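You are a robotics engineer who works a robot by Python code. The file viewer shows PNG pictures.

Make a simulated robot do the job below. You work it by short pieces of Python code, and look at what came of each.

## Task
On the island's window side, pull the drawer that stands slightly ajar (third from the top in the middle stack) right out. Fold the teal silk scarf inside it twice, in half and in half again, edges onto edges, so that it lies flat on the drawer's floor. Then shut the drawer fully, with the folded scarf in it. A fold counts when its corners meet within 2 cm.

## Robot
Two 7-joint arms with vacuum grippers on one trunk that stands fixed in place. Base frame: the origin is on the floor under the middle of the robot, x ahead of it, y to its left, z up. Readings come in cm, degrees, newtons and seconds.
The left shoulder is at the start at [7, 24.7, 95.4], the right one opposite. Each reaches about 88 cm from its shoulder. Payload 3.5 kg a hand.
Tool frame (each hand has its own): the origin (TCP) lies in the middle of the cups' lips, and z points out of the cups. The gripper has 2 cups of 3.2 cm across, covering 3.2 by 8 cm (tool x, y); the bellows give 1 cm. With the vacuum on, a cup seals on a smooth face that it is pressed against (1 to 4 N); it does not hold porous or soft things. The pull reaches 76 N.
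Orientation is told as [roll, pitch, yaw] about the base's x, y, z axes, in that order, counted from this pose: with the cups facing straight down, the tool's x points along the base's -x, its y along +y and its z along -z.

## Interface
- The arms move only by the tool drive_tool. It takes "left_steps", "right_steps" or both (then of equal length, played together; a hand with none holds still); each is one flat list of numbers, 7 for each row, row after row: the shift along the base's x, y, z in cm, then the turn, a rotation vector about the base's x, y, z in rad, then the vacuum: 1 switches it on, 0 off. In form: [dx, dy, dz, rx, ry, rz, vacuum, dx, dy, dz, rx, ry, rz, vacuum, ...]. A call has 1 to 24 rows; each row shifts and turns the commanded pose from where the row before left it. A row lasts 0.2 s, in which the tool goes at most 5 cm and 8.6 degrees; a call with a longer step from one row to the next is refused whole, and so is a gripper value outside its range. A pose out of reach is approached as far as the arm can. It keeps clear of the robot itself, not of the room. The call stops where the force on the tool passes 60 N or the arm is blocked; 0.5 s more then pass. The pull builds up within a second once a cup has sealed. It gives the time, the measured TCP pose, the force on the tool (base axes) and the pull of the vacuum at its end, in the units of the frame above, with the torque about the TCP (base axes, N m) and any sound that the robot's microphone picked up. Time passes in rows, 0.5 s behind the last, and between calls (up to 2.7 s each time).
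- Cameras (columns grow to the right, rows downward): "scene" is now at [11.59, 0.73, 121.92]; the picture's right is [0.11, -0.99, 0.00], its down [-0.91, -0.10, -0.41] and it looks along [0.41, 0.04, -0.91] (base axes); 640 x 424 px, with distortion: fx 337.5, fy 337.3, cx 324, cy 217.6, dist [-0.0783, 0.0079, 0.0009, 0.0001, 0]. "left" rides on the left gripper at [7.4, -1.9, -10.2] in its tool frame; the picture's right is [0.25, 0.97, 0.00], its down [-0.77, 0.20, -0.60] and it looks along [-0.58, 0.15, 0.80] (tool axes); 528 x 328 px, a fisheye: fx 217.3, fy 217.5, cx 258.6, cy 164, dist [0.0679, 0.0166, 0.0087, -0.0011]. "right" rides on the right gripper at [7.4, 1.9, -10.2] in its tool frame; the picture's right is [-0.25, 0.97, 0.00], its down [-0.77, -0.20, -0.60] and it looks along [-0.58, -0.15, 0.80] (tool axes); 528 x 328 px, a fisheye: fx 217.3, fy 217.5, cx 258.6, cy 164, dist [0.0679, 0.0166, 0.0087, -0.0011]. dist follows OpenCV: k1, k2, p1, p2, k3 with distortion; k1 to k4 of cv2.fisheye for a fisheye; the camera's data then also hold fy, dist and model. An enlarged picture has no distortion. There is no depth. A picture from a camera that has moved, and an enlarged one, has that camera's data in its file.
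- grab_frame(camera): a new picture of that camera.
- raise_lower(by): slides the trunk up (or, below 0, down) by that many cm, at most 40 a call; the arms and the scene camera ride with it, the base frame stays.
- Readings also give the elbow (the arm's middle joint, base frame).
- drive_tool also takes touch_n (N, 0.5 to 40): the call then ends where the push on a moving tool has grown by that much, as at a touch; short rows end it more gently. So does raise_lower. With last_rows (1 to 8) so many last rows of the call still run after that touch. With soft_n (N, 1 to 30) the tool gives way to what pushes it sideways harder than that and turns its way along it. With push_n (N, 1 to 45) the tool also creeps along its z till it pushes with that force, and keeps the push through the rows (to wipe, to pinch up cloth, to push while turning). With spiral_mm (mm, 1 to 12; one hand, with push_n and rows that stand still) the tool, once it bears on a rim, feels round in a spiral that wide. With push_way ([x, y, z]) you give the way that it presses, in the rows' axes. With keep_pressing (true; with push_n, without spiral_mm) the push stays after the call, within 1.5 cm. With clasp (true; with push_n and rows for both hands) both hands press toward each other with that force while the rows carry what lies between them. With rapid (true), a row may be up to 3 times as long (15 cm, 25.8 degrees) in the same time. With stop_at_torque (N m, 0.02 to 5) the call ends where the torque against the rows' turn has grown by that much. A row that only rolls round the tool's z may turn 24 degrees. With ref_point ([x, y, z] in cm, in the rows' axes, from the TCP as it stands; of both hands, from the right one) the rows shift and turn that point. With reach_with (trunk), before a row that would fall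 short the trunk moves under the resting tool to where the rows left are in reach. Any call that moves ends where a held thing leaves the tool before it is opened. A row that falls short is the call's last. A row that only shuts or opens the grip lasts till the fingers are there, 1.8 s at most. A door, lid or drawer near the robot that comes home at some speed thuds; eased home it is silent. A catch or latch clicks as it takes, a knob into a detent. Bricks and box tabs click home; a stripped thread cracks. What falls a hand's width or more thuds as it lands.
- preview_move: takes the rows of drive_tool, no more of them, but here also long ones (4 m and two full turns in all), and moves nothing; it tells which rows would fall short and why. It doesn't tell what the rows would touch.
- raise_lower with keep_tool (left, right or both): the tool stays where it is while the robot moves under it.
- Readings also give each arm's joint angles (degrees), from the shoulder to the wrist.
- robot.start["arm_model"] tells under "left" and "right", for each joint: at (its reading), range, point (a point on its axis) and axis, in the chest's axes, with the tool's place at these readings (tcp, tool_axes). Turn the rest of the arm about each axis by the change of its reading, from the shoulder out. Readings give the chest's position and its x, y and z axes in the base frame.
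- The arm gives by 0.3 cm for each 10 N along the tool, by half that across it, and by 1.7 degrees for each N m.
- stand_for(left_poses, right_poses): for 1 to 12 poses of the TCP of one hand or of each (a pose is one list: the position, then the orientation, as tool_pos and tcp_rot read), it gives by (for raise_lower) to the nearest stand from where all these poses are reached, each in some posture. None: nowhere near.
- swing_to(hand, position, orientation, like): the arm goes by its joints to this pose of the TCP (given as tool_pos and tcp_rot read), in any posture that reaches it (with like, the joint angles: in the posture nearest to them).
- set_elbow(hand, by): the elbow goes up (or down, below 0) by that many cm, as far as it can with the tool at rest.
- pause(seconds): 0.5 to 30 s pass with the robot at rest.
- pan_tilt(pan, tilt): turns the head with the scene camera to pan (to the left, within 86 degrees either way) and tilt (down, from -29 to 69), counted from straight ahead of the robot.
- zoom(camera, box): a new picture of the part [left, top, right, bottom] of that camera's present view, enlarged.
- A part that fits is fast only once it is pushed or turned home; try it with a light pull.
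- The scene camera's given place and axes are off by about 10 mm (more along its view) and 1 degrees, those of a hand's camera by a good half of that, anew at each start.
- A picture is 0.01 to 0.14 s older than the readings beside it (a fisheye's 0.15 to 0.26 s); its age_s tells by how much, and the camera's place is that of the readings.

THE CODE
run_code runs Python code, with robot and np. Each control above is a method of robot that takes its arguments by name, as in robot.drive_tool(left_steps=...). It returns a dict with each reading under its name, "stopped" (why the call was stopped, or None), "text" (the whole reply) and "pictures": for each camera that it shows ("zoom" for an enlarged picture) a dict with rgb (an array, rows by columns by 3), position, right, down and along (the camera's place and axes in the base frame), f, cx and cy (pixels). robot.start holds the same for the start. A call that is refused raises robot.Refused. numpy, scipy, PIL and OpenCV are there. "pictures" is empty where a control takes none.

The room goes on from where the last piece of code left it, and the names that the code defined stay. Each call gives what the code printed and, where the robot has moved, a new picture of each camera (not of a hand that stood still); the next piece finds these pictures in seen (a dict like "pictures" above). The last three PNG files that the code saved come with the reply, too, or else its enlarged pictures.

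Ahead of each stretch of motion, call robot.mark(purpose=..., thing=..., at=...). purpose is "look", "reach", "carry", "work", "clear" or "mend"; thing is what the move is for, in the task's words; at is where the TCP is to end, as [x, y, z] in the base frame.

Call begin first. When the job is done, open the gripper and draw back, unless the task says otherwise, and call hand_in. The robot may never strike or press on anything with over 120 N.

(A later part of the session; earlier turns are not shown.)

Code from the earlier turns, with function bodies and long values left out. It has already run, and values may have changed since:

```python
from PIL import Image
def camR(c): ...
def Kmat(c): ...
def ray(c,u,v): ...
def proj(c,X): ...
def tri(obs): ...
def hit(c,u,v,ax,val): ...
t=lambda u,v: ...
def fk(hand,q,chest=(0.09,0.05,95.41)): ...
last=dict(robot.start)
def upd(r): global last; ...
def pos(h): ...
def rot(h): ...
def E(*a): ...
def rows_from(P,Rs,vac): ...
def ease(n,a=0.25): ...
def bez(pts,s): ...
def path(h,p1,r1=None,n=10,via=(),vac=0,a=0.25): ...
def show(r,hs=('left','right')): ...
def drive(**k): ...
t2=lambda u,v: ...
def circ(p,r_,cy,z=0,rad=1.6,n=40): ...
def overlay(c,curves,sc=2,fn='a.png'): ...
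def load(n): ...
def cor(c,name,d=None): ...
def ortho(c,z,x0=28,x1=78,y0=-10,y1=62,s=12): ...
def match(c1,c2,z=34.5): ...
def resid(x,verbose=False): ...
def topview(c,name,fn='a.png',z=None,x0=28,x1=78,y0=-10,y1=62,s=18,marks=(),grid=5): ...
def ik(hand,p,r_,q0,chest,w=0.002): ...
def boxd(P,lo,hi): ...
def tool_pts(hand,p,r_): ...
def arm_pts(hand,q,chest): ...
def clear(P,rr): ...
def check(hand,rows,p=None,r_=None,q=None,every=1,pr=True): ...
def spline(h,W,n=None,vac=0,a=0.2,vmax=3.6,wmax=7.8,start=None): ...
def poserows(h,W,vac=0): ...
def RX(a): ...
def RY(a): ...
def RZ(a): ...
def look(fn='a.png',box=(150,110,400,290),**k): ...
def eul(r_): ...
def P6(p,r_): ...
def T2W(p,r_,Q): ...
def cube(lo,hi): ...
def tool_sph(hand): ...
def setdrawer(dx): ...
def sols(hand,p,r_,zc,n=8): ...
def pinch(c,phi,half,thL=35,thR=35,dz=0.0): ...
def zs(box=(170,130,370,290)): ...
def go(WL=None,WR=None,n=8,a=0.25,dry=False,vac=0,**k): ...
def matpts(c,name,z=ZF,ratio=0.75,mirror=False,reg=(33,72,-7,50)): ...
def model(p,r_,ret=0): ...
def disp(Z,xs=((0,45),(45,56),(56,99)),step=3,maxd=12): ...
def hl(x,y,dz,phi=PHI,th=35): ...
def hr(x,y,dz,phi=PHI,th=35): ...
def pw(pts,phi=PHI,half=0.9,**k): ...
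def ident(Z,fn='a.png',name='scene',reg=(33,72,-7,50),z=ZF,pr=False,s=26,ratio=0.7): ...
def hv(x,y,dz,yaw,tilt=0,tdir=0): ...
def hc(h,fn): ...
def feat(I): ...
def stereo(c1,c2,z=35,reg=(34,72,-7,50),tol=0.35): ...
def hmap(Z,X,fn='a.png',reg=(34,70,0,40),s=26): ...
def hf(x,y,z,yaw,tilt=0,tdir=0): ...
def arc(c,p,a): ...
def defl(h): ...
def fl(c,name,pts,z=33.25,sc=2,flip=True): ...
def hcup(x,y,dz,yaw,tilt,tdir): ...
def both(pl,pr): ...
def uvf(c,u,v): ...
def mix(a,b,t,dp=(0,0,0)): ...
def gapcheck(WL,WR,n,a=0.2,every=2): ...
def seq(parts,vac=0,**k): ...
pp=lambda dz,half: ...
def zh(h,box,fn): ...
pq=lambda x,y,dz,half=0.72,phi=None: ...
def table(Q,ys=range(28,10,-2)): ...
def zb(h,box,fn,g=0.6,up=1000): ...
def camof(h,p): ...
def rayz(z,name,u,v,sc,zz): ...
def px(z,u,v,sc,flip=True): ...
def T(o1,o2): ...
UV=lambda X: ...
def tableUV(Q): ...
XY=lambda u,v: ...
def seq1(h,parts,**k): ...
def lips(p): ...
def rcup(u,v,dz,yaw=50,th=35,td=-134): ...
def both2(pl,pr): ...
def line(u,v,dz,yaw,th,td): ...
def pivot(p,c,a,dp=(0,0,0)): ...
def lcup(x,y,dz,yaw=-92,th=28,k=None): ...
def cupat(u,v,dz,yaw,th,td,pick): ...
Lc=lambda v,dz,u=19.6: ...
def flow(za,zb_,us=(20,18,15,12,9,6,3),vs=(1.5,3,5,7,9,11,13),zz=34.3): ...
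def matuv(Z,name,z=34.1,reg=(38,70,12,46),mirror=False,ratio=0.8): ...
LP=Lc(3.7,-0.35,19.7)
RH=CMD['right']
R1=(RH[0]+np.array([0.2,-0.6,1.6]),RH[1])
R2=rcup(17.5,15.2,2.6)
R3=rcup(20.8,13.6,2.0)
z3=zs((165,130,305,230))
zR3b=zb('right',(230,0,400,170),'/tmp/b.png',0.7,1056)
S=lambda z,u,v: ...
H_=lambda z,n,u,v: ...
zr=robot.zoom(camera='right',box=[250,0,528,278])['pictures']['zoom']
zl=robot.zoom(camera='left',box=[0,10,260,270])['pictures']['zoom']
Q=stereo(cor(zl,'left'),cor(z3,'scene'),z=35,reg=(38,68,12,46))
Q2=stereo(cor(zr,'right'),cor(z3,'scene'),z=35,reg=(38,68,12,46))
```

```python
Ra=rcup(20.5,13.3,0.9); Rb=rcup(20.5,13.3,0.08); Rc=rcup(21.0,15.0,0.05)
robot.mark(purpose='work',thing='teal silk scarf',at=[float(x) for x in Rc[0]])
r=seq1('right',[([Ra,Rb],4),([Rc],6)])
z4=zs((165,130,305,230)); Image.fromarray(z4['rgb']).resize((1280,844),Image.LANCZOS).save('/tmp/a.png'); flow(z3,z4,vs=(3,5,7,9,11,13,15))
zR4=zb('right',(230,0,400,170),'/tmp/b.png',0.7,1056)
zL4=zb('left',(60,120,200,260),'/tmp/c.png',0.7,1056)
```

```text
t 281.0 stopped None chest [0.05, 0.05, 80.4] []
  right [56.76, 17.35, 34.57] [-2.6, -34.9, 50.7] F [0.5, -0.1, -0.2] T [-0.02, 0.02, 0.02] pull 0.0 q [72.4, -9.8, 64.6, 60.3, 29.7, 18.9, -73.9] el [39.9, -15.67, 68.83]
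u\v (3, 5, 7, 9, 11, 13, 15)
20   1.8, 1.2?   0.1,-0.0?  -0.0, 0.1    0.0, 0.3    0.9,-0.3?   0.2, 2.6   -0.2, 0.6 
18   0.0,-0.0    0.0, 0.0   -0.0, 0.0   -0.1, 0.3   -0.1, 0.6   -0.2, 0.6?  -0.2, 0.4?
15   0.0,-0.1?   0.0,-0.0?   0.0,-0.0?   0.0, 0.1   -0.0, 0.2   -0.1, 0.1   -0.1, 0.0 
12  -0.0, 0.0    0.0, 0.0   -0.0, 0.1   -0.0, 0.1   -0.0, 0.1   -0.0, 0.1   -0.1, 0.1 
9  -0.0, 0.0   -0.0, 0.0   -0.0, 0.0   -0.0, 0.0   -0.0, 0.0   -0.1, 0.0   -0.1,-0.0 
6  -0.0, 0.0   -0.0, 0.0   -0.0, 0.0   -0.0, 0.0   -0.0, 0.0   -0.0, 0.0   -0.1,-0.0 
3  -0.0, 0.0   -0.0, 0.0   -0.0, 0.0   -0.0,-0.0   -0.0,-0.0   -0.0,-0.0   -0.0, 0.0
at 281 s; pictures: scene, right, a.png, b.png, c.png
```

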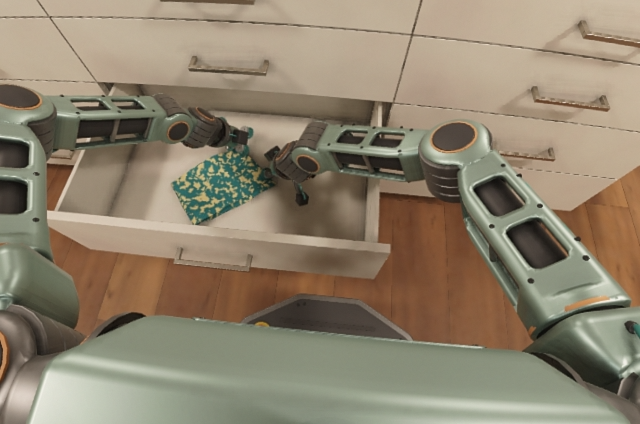

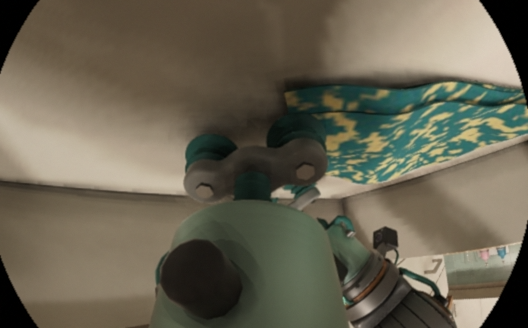

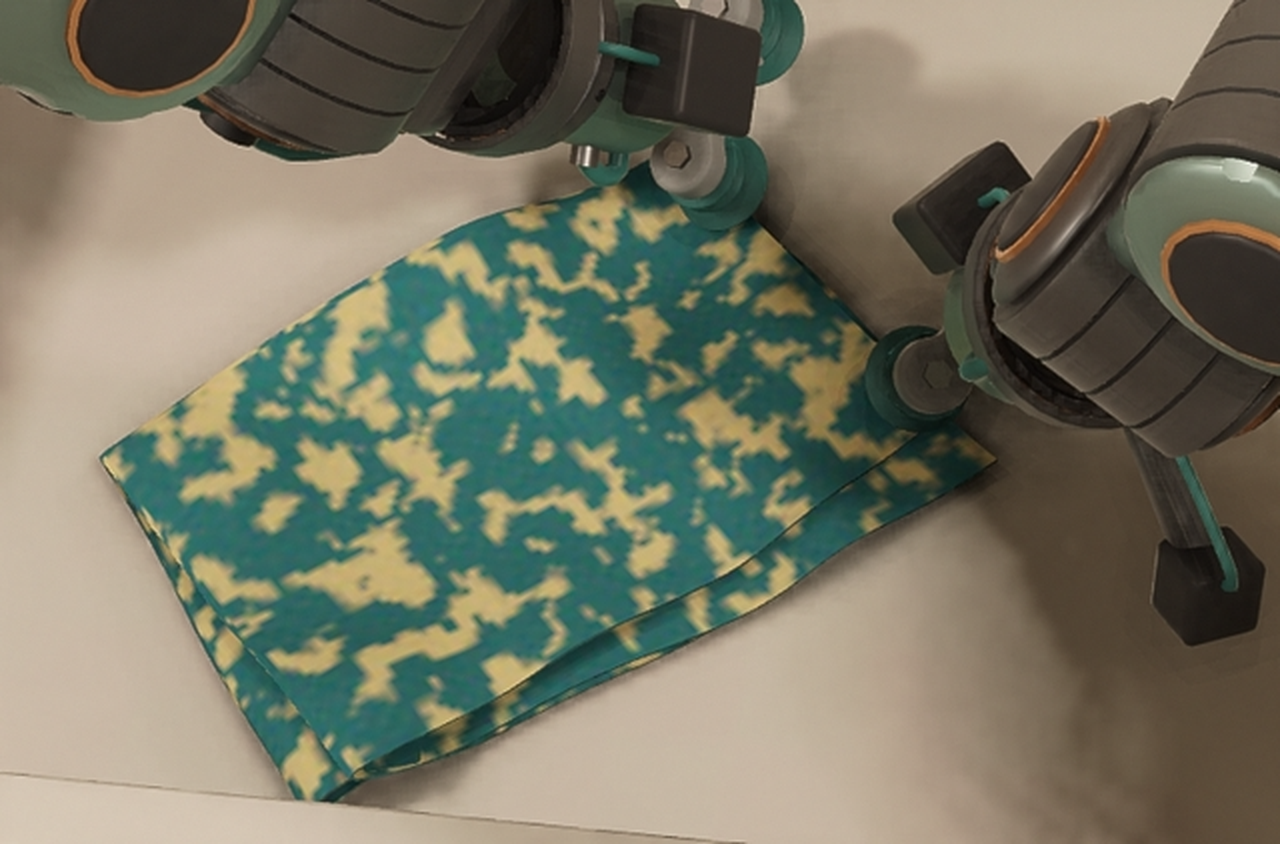

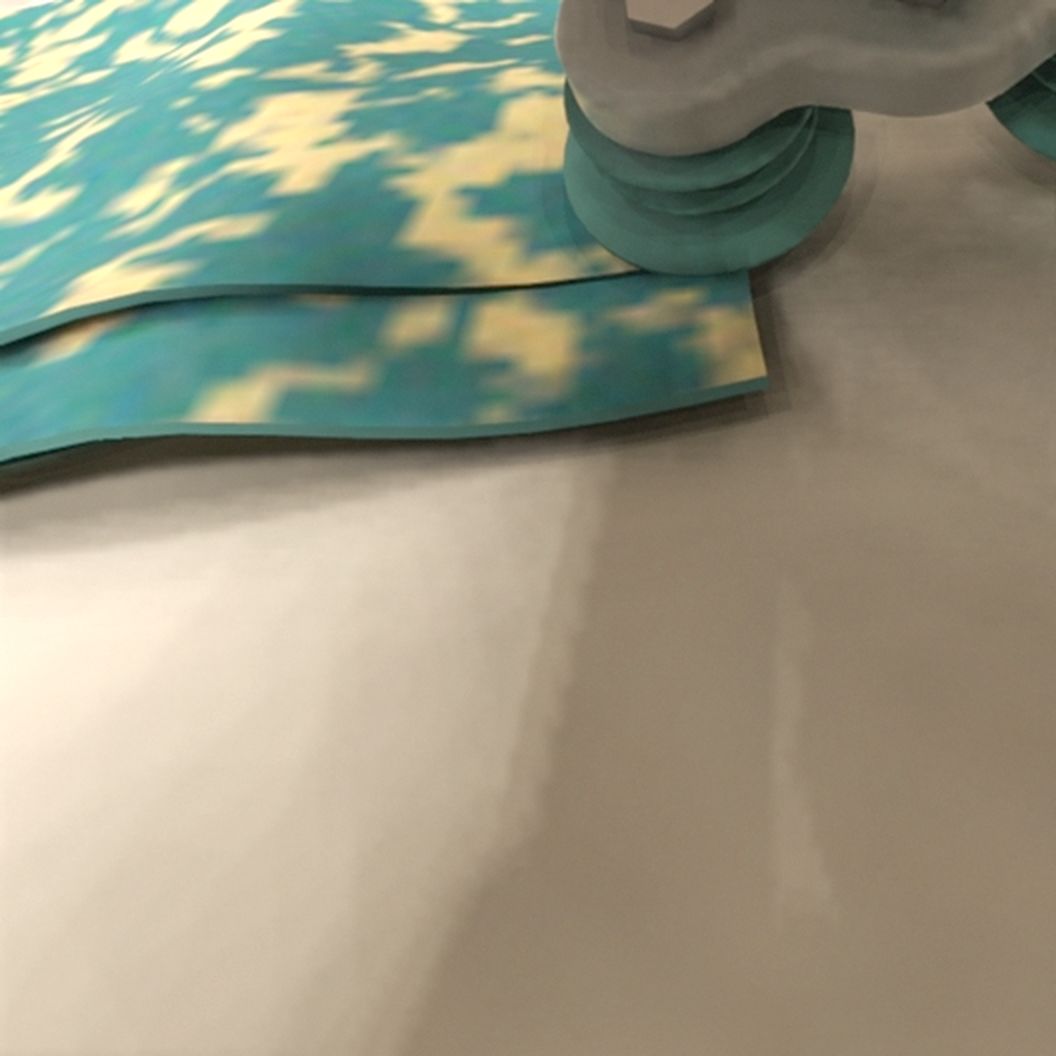

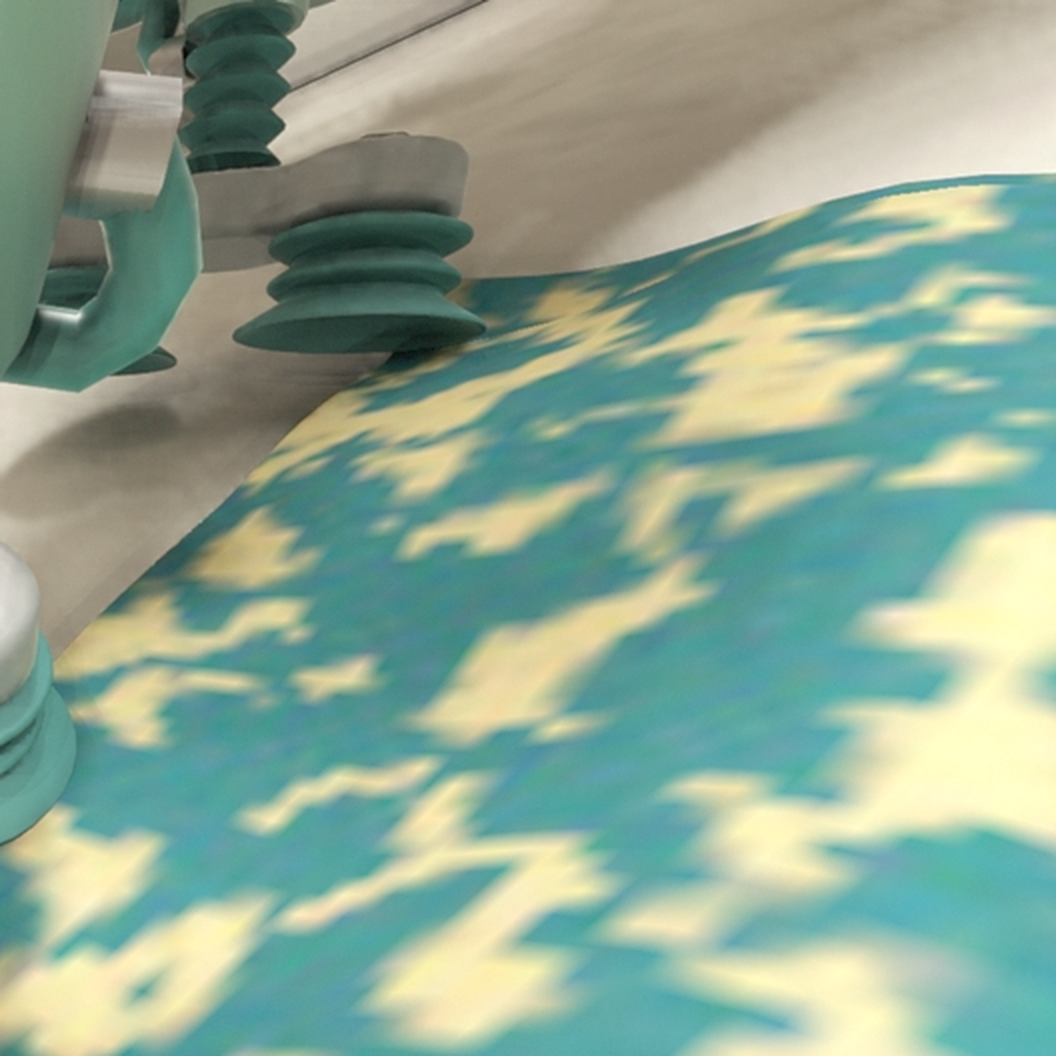

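```python
X,e=T(S(z4,996,459),H_(zR4,'right',766,380)); print('BR',UV(X),e)
print('TR hem',UV(rayz(zR4,'right',640,271,2,33.7)),UV(rayz(zR4,'right',500,288,2,33.8)))
Rd=rcup(21.0,16.2,0.1); Re=rcup(21.0,16.25,-0.35); Rf=rcup(20.5,14.85,-0.35)
Rg=rcup(20.5,14.85,-0.3,50,6,-134)
gapcheck([LP],[Rd,Re,Rf,Rg],12,every=3)
robot.mark(purpose='work',thing='teal silk scarf',at=[float(x) for x in Rf[0]])
r=seq1('right',[([Rd,Re],5),([Rf],6)])
z5=zs((165,130,305,230)); Image.fromarray(z5['rgb']).resize((1280,844),Image.LANCZOS).save('/tmp/a.png'); flow(z4,z5,vs=(3,5,7,9,11,13,15))
zR5=zb('right',(230,0,400,170),'/tmp/b.png',0.7,1056)
zL5=zb('left',(60,120,200,260),'/tmp/c.png',0.7,1056)
```

```text
BR [21.5 17.1  0.3] 0.032429914059248235
TR hem [20.2 15.   0.4] [18.9 15.1  0.5]
3 [64.4 25.8 35.2] [56.5 17.8 34.1] gap 4.9 (6.3, 'h2', 15) (8.1, 'wallR', 9) err 0.0 0.0
6 [64.4 25.8 35.2] [56.7 18.  33.9] gap 4.1 (6.3, 'h2', 15) (9.4, 'wallR', 9) err 0.0 0.0
9 [64.4 25.8 35.2] [56.7 18.  33.6] gap 2.1 (6.3, 'h2', 15) (6.8, 'front', 7) err 0.0 0.0
12 [64.4 25.8 35.2] [56.7 18.1 33.3] gap 0.7 (6.3, 'h2', 15) (2.5, 'front', 7) err 0.0 2.5
right hand would fall short: row 10, 11 (row 10: joint 2 at its end (1 is at the shoulder); short by 0.1 cm and 6.0 degrees; no clear posture reaches the last pose from here; it does with the tool turned by [23.0, -19.0, 0.0] degrees about the base axes; with reach_with the robot looks for a place from which the rows are in reach)
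t 283.4 stopped None chest [0.04, 0.06, 80.4] []
  right [56.54, 17.64, 34.23] [-2.7, -34.8, 50.6] F [-0.2, -0.8, 0.2] T [0.0, 0.02, 0.0] pull 0.1 q [72.1, -10.7, 64.0, 59.4, 29.5, 18.7, -73.5] el [39.58, -15.35, 68.55]
u\v (3, 5, 7, 9, 11, 13, 15)
20  -0.0, 0.0   -0.0, 0.0   -0.0,-0.0   -0.1,-0.1   -0.0,-0.4    0.5,-0.6?  -0.6,-0.2 
18  -0.0,-0.0   -0.0,-0.0   -0.0,-0.0   -0.0,-0.1   -0.0,-0.4   -0.0,-0.4   -0.0,-0.3 
15  -0.1, 0.0   -0.1, 0.0   -0.1, 0.1   -0.1,-0.0   -0.1,-0.1   -0.1,-0.2   -0.1,-0.1 
12  -0.1, 0.0   -0.1,-0.0   -0.1,-0.0   -0.1,-0.1   -0.1,-0.1   -0.0,-0.1   -0.0,-0.1 
9  -0.1, 0.0   -0.1, 0.0   -0.1,-0.0   -0.1,-0.0   -0.1,-0.0   -0.0, 0.0   -0.0, 0.1 
6  -0.1,-0.0   -0.1,-0.0   -0.1,-0.0   -0.0,-0.0   -0.0,-0.0   -0.0, 0.0   -0.0, 0.0 
3  -0.0,-0.0   -0.0,-0.0   -0.0,-0.0   -0.1,-0.0   -0.0, 0.0   -0.0, 0.0   -0.1,-0.0
at 283 s; pictures: scene, right, a.png, b.png, c.png
```

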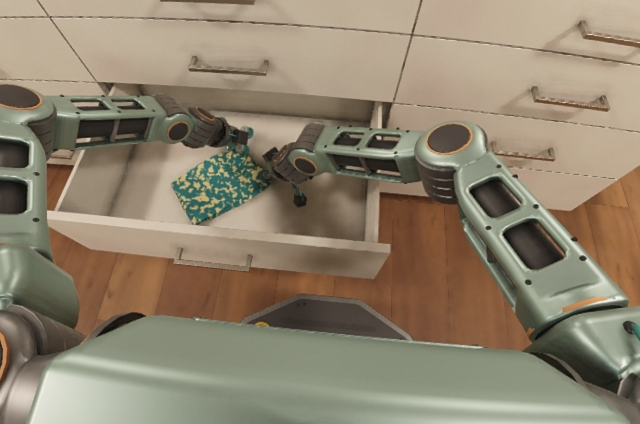

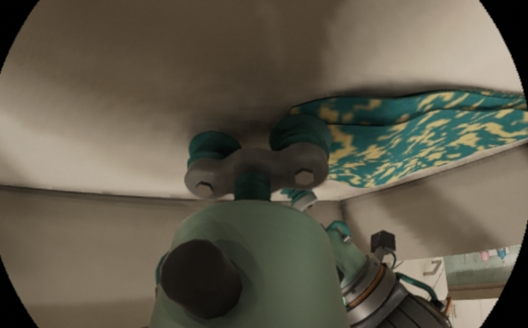

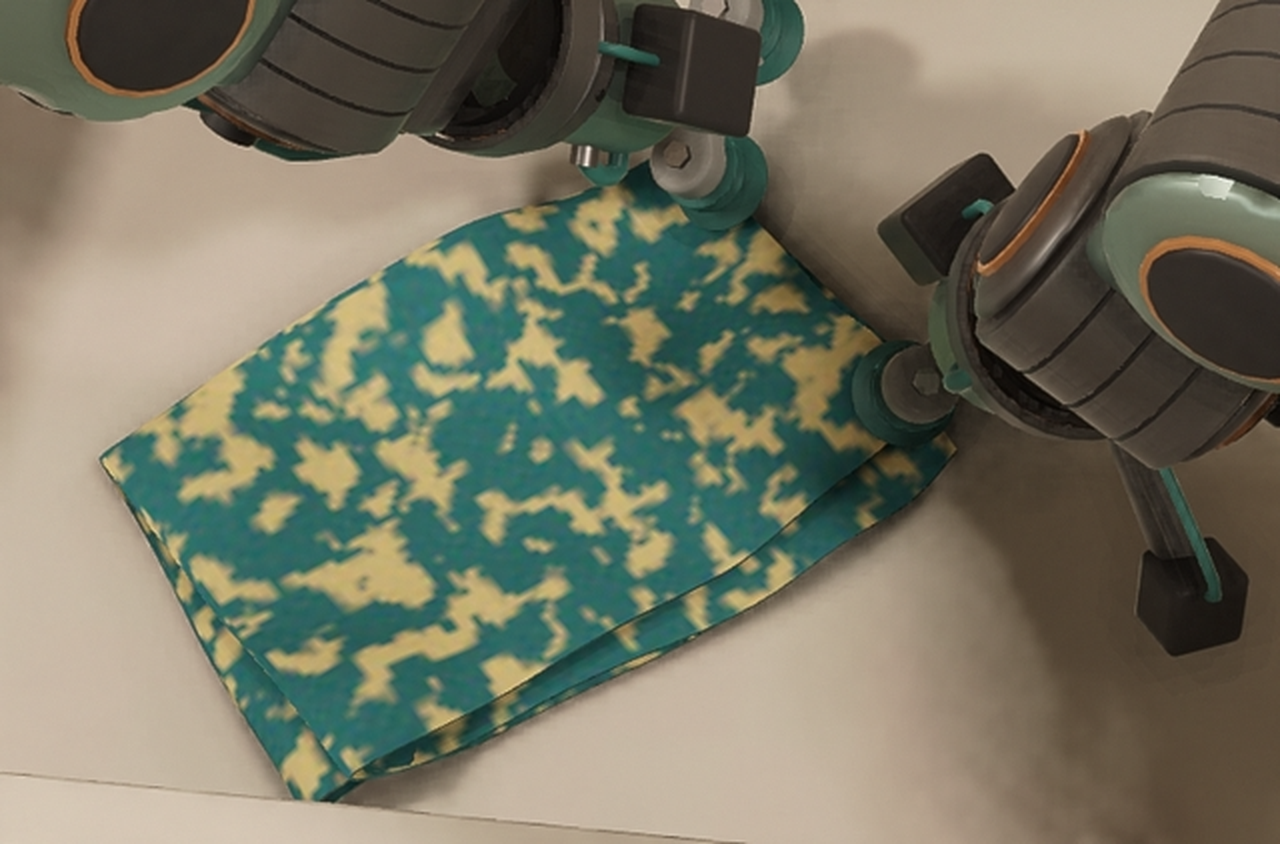

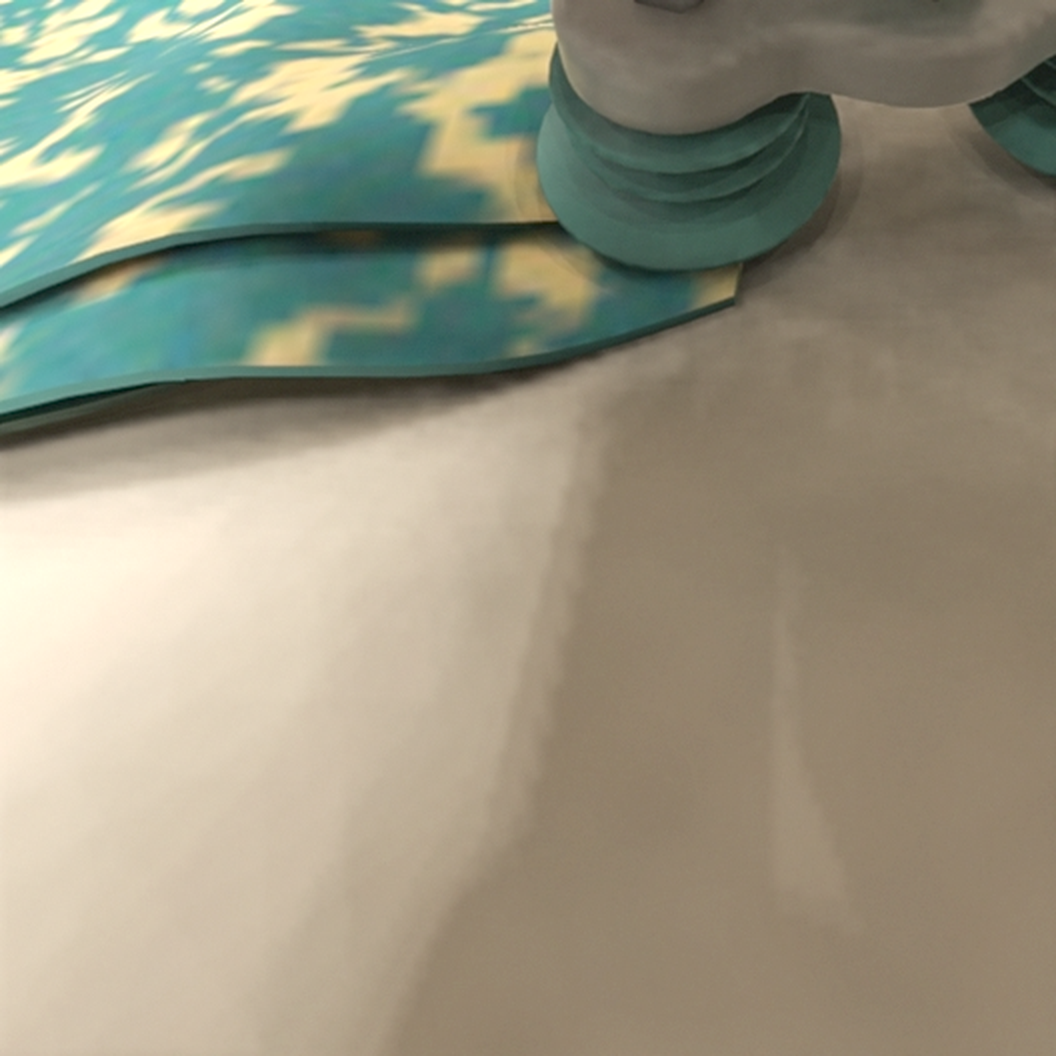

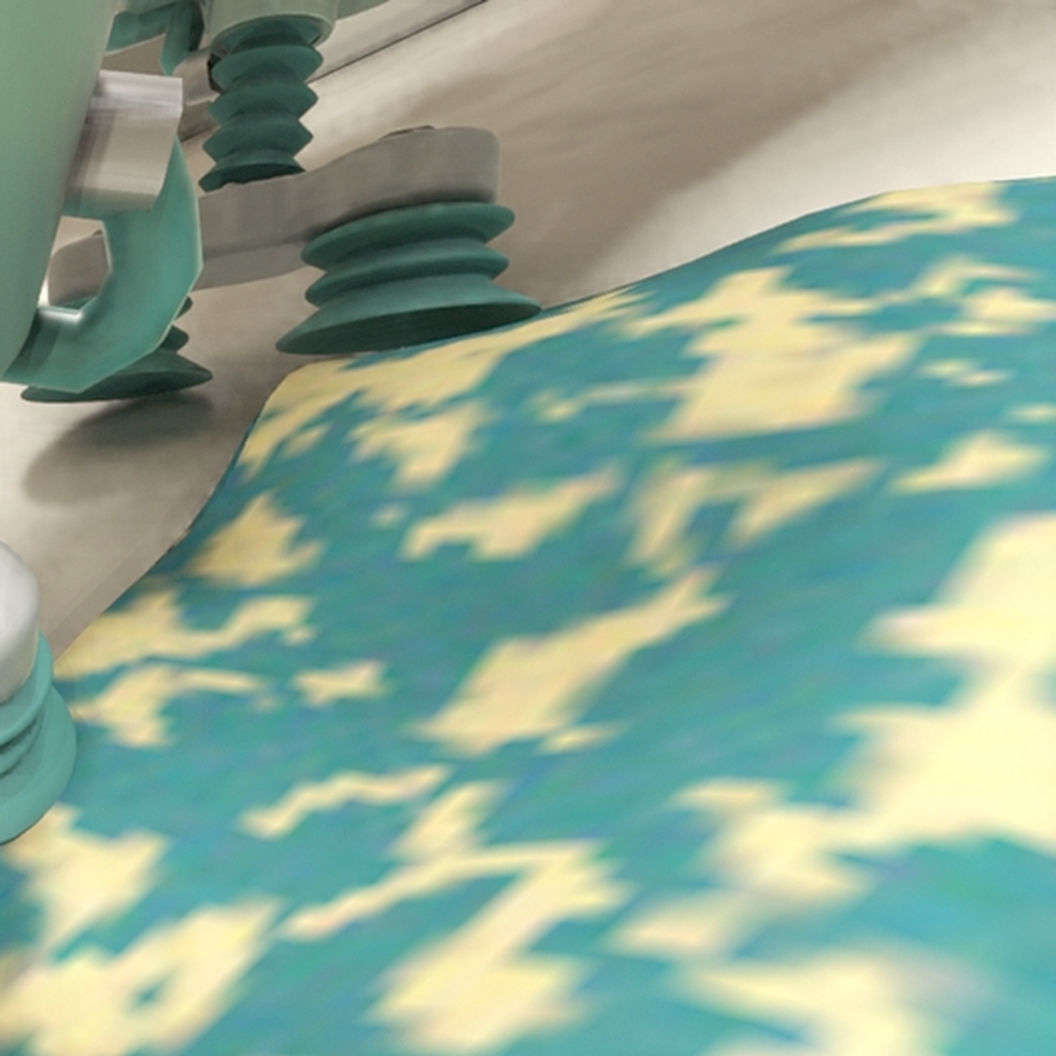

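```python
X,e=T(S(z5,957,451),H_(zR5,'right',737,298)); print('BR',UV(X),e)
zr=robot.zoom(camera='right',box=[250,0,528,278])['pictures']['zoom']
zl=robot.zoom(camera='left',box=[0,10,260,270])['pictures']['zoom']
Q=stereo(cor(zl,'left'),cor(z5,'scene'),z=35,reg=(38,68,12,46)); Q2=stereo(cor(zr,'right'),cor(z5,'scene'),z=35,reg=(38,68,12,46)); tableUV(np.vstack([Q,Q2]))
zR5b=zb('right',(270,60,360,150),'/tmp/b.png',0.6,1056)
zs5=zs((240,160,285,190)); Image.fromarray(zs5['rgb']).resize((1280,844),Image.LANCZOS).save('/tmp/a.png')
ch=np.array(last['chest position']); q0=np.array(last['right_joint angles'])
for td in (-134,-110,-90,-70):
    for th in (28,22,16,10):
        p=rcup(20.5,14.85,-0.3,50,th,td); q,e=ik('right',p[0],p[1],q0,ch)
        print(td,th,np.round(q),'err %.1f'%e,clear(*tool_pts('right',*p)),clear(*arm_pts('right',q,ch)))
```

```text
BR [20.8 16.   0.3] 0.10047410932997282
u\v     1     3     5     7     9    11    13    15
 23     .     .     .     .     .     .     .     .
 21     .     .     .     .     .     .     .     .
 19     .   0.6   0.7   0.8   1.0   1.6     .   0.6
 17     .   0.7   0.7   0.8   1.1   1.6   1.7   0.8
 15     .   0.9   1.0   1.0   1.4   1.5   1.4     .
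 13     .   1.8   1.6   1.6   1.6   1.3   1.1     .
 11     .   2.0   1.2   1.2   1.2   1.0   0.8     .
  9     .     .     .     .     .     .   0.8     .
  7     .     .     .     .     .     .     .     .
  5     .     .     .     .     .     .     .     .
  3     .     .     .     .     .     .     .     .
  1     .     .     .     .     .     .     .     .
-134 28 [ 72. -16.  65.  51.  38.  12. -73.] err 0.0 (10.4, 'front', 9) (10.1, 'front', 9)
-134 22 [ 72. -21.  64.  41.  44.   4. -74.] err 0.0 (10.1, 'h2', 8) (9.5, 'h2', 15)
-134 16 [  54.  -23.  128.   27.   46.   50. -134.] err 0.0 (8.4, 'h2', 8) (5.0, 'front', 7)
-134 10 [  48.  -23.  139.   32.   39.   63. -147.] err 1.4 (6.9, 'h2', 8) (2.6, 'front', 7)
-110 28 [ 72. -14.  67.  47.  37.  -2. -75.] err 0.0 (9.0, 'cab', 8) (8.9, 'cab', 17)
-110 22 [ 73. -21.  63.  37.  43.  -8. -74.] err 0.0 (8.3, 'cab', 8) (8.2, 'cab', 17)
-110 16 [  50.  -23.  142.   28.   44.   56. -144.] err 0.4 (7.5, 'h2', 8) (3.6, 'front', 7)
-110 10 [  49.  -23.  142.   30.   44.   61. -144.] err 1.7 (6.4, 'h2', 8) (3.1, 'front', 7)
-90 28 [ 73. -18.  63.  37.  38. -19. -74.] err 0.0 (6.4, 'cab', 8) (6.3, 'cab', 17)
-90 22 [ 75. -23.  52.  34.  37. -24. -66.] err 0.3 (6.4, 'cab', 8) (6.5, 'cab', 17)
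-90 16 [ 74. -23.  59.  34.  45. -17. -71.] err 1.6 (6.4, 'cab', 8) (7.6, 'cab', 17)
-90 10 [ 71. -23.  70.  32.  54.  -5. -81.] err 2.9 (5.9, 'h2', 8) (7.9, 'h2', 15)
-70 28 [ 76. -23.  40.  33.  20. -41. -51.] err 0.5 (3.9, 'cab', 8) (4.2, 'cab', 17)
-70 22 [ 77. -23.  45.  36.  31. -34. -57.] err 1.4 (4.5, 'cab', 8) (5.5, 'cab', 17)
-70 16 [ 76. -23.  52.  36.  41. -25. -65.] err 2.3 (5.2, 'cab', 8) (6.9, 'cab', 17)
-70 10 [ 74. -23.  63.  35.  52. -14. -74.] err 3.3 (5.4, 'h2', 8) (7.8, 'h2', 15)
at 283 s; pictures: b.png, a.png
```

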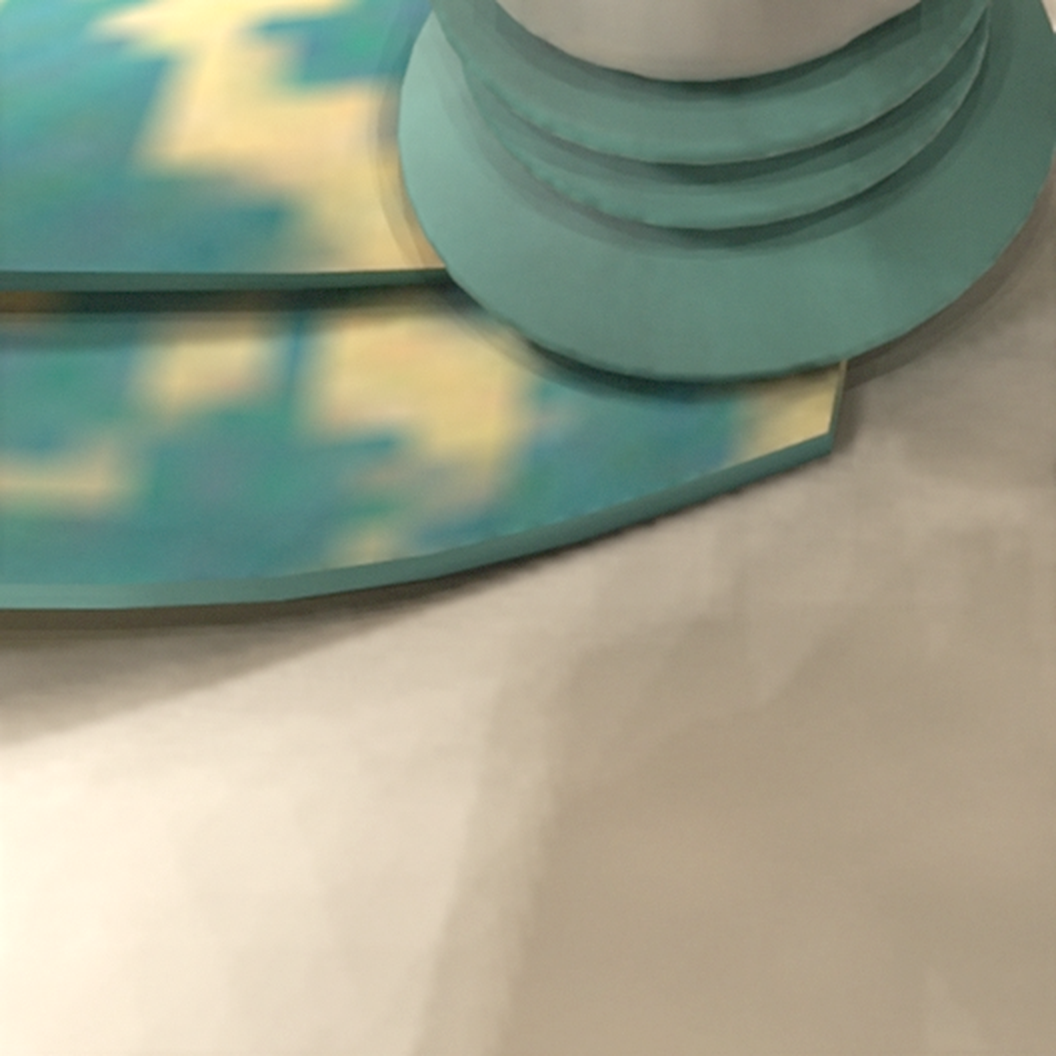

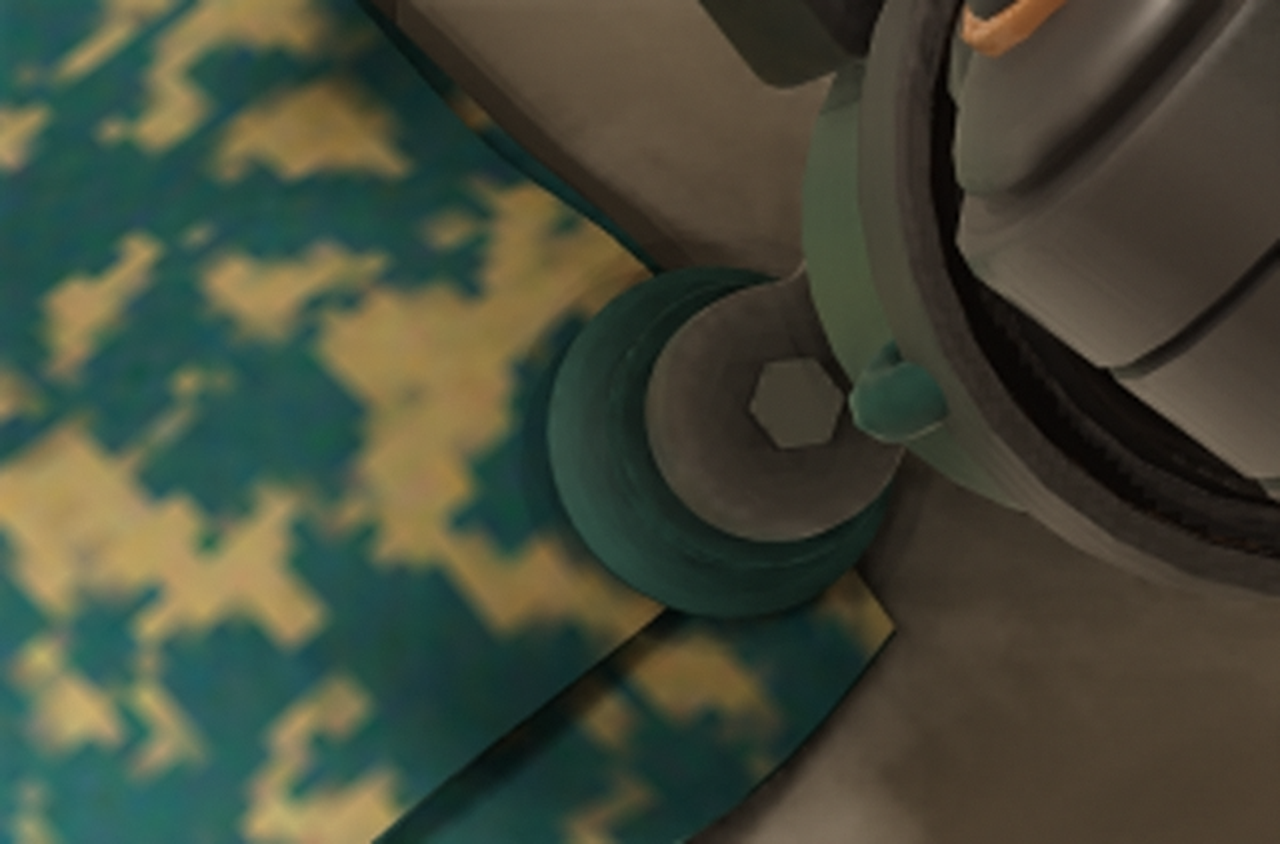

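```python
Rg=rcup(20.4,14.35,-0.5,50,24,-134)
L1=Lc(3.5,-0.1,19.7); L2=Lc(1.2,-0.05,19.4)
gapcheck([LP],[Rg],4,every=2)
robot.mark(purpose='work',thing='teal silk scarf',at=[float(x) for x in L2[0]])
r=seq([([(LP,Rg)],4),([(L1,Rg),(L2,Rg)],7)])
z6=zs((165,130,305,230)); Image.fromarray(z6['rgb']).resize((1280,844),Image.LANCZOS).save('/tmp/a.png'); flow(z5,z6,vs=(3,5,7,9,11,13,15))
zR6=zb('right',(230,0,400,170),'/tmp/b.png',0.7,1056)
zL6=zb('left',(80,90,250,260),'/tmp/c.png',0.7,1056)
```

```text
2 [64.4 25.8 35.2] [56.7 18.1 33.8] gap 3.8 (6.3, 'h2', 15) (9.8, 'wallR', 9) err 0.0 0.0
4 [64.4 25.8 35.2] [56.9 18.4 33.6] gap 2.7 (6.3, 'h2', 15) (9.9, 'h2', 15) err 0.0 0.0
every row is in reach
t 285.9 stopped None chest [0.04, 0.06, 80.4] []
  left [65.76, 27.74, 35.38] [32.2, -14.2, -104.0] F [-0.4, -0.2, 0.5] T [0.0, 0.05, 0.0] pull 0.1 q [81.3, 38.9, 53.6, 74.2, 13.0, -1.0, -149.3] el [35.95, 45.12, 74.37]
  right [56.81, 18.29, 33.71] [-1.7, -23.9, 50.2] F [-0.8, 0.3, 0.9] T [0.0, 0.02, -0.01] pull 0.1 q [72.1, -20.0, 64.3, 42.5, 42.2, 6.3, -73.8] el [37.68, -9.92, 69.02]
u\v (3, 5, 7, 9, 11, 13, 15)
20  -0.2,-2.7?   0.3, 1.8?  -0.1,-1.6?   0.0,-1.0?  -0.1,-0.7?  -0.2,-0.8?  -0.1,-0.7 
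18  -0.0,-1.6?   0.0,-1.8    0.0,-1.6   -0.1,-1.0   -0.1,-0.7    0.0,-0.8?  -0.0,-1.0 
15  -0.4,-1.0?  -0.2,-1.1?  -0.1,-1.1    0.0,-1.1    0.1,-1.1    0.3,-1.2   -1.0, 0.5?
12  -0.5,-0.6?  -0.3,-0.6?  -0.2,-0.7   -0.0,-0.7    0.1,-0.7    0.2,-0.7    0.4,-0.8 
9  -0.5,-0.5   -0.4,-0.5   -0.2,-0.5   -0.1,-0.5    0.1,-0.5    0.2,-0.5    0.3,-0.6 
6  -0.5,-0.4   -0.4,-0.3   -0.3,-0.3   -0.1,-0.3    0.0,-0.3    0.2,-0.3    0.3,-0.4 
3  -0.5,-0.1   -0.3,-0.2   -0.3,-0.1   -0.1,-0.1    0.1,-0.1    0.1,-0.1    0.2,-0.2
at 286 s; pictures: scene, right, left, a.png, b.png, c.png
```

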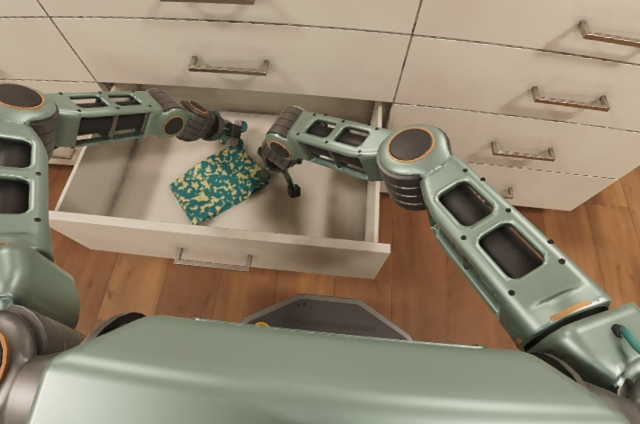

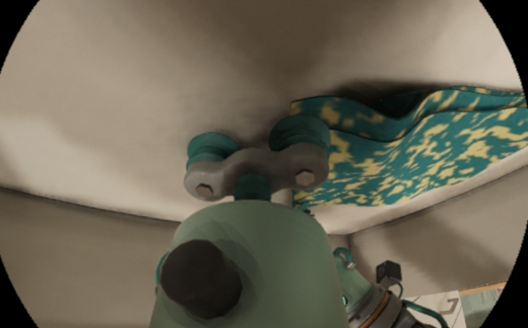

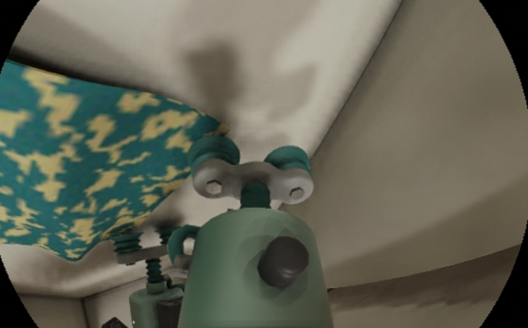

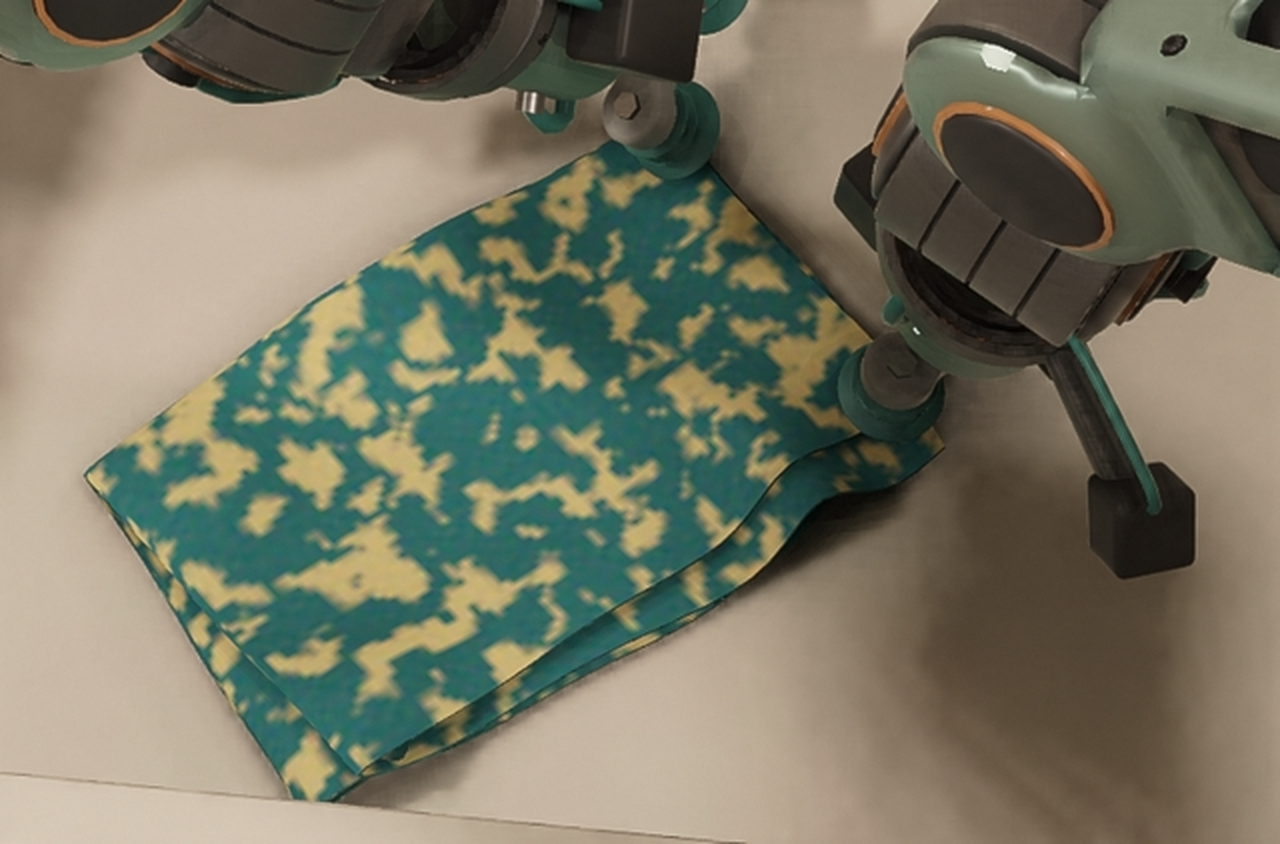

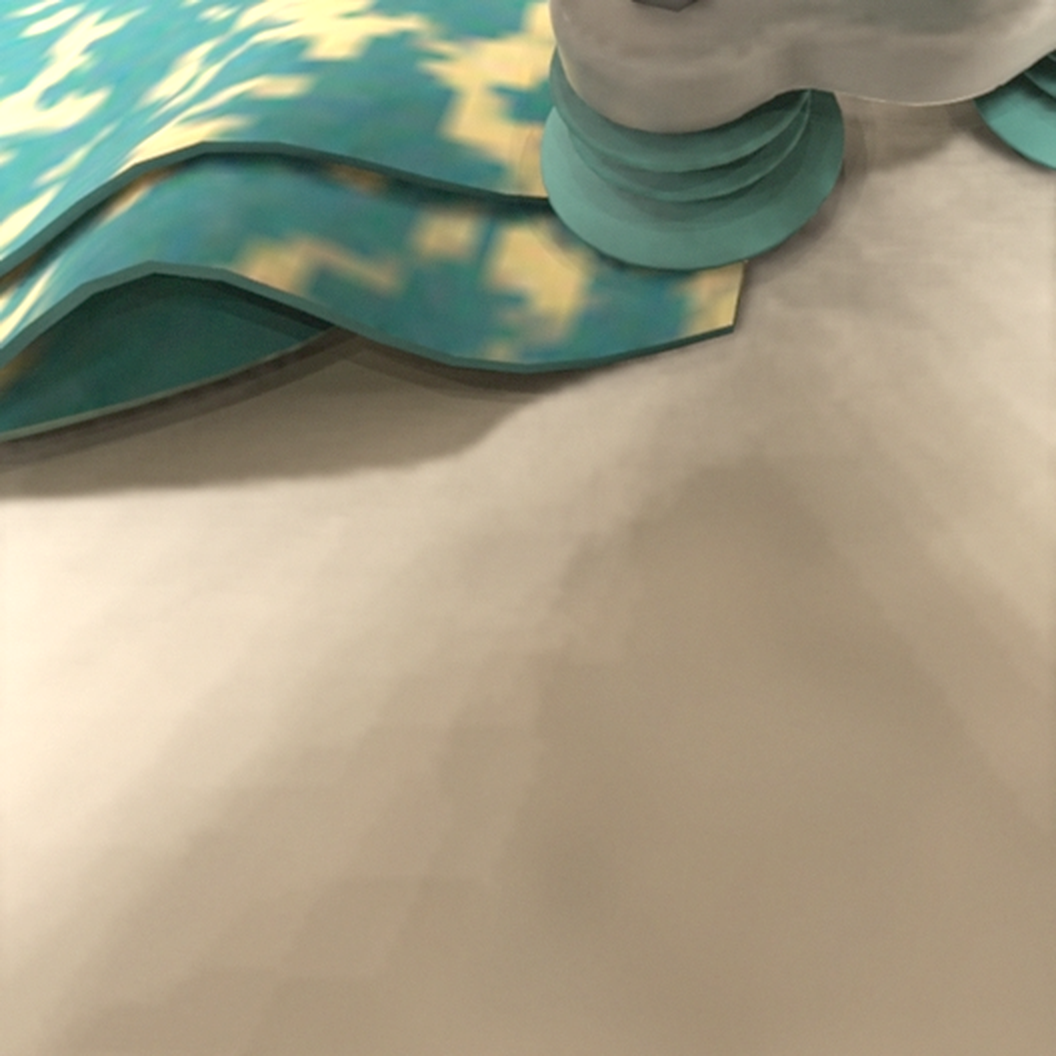

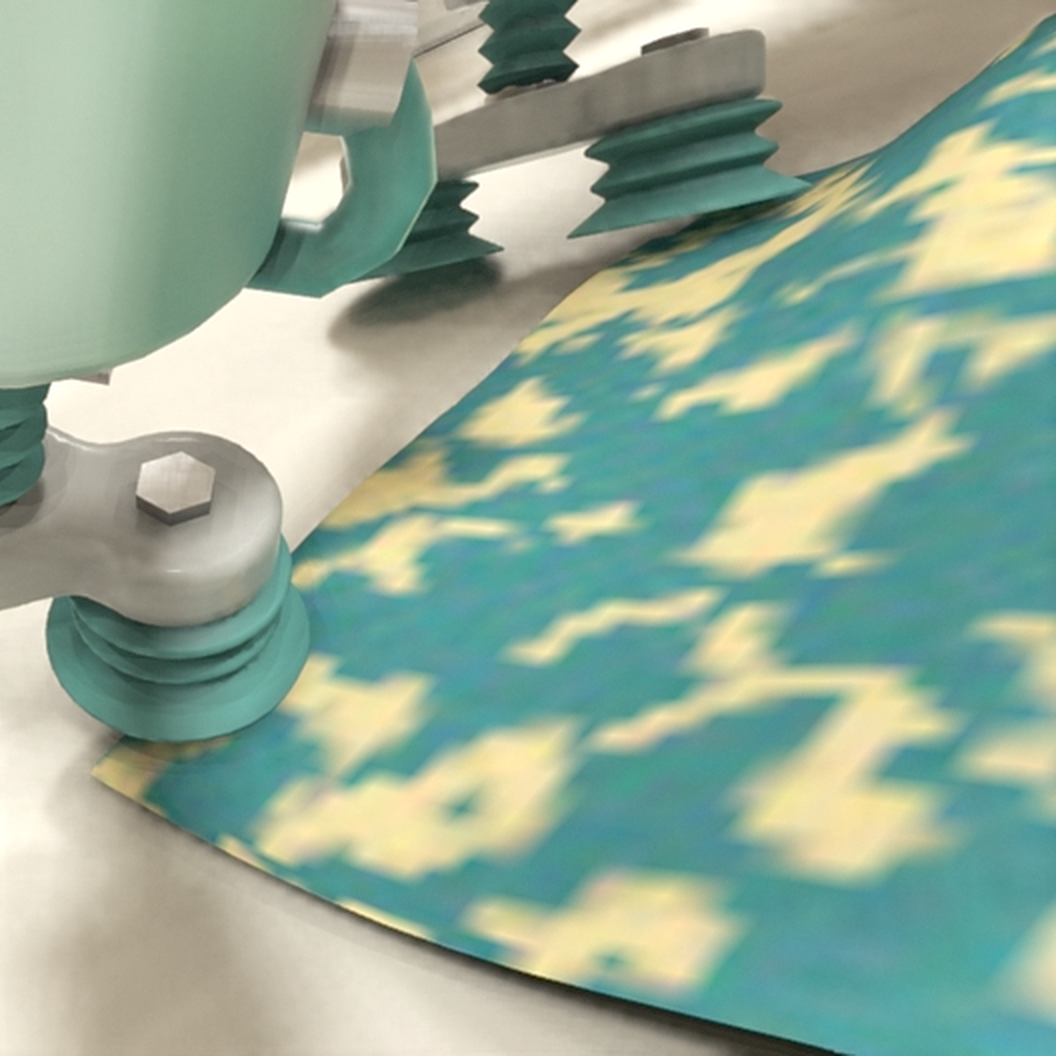

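```python
X,e=T(S(z6,945,447),H_(zR6,'right',734,325)); print('BR',UV(X),e)
for p in ((0,435),(120,404),(230,372),(330,330)): print('low hem',UV(rayz(zR6,'right',*p,2,33.55)),UV(rayz(zR6,'right',*p,2,33.9)))
print('TR hem',UV(rayz(zR6,'right',545,199,2,33.9)))
print('G',UV(rayz(zL6,'left',92,773,2,33.8)))
zR6b=zb('right',(330,50,470,190),'/tmp/b.png',0.55,1056)
zR6c=zb('right',(420,50,528,158),'/tmp/c.png',0.55,1056)
zs6=zs((185,165,280,228)); a=zs6['rgb'].astype(float)/255; Image.fromarray((255*a**0.7).astype(np.uint8)).resize((1280,844),Image.LANCZOS).save('/tmp/a.png')
```

```text
BR [20.6 15.6  0.1] 0.10005771218960431
low hem [14.2 15.6  0.2] [14.6 16.   0.6]
low hem [15.2 15.5  0.2] [15.5 15.8  0.6]
low hem [16.  15.3  0.2] [16.3 15.6  0.6]
low hem [16.8 14.9  0.2] [17.1 15.3  0.6]
TR hem [18.8 13.8  0.6]
G [20.2 -0.5  0.5]
at 286 s; pictures: b.png, c.png, a.png
```

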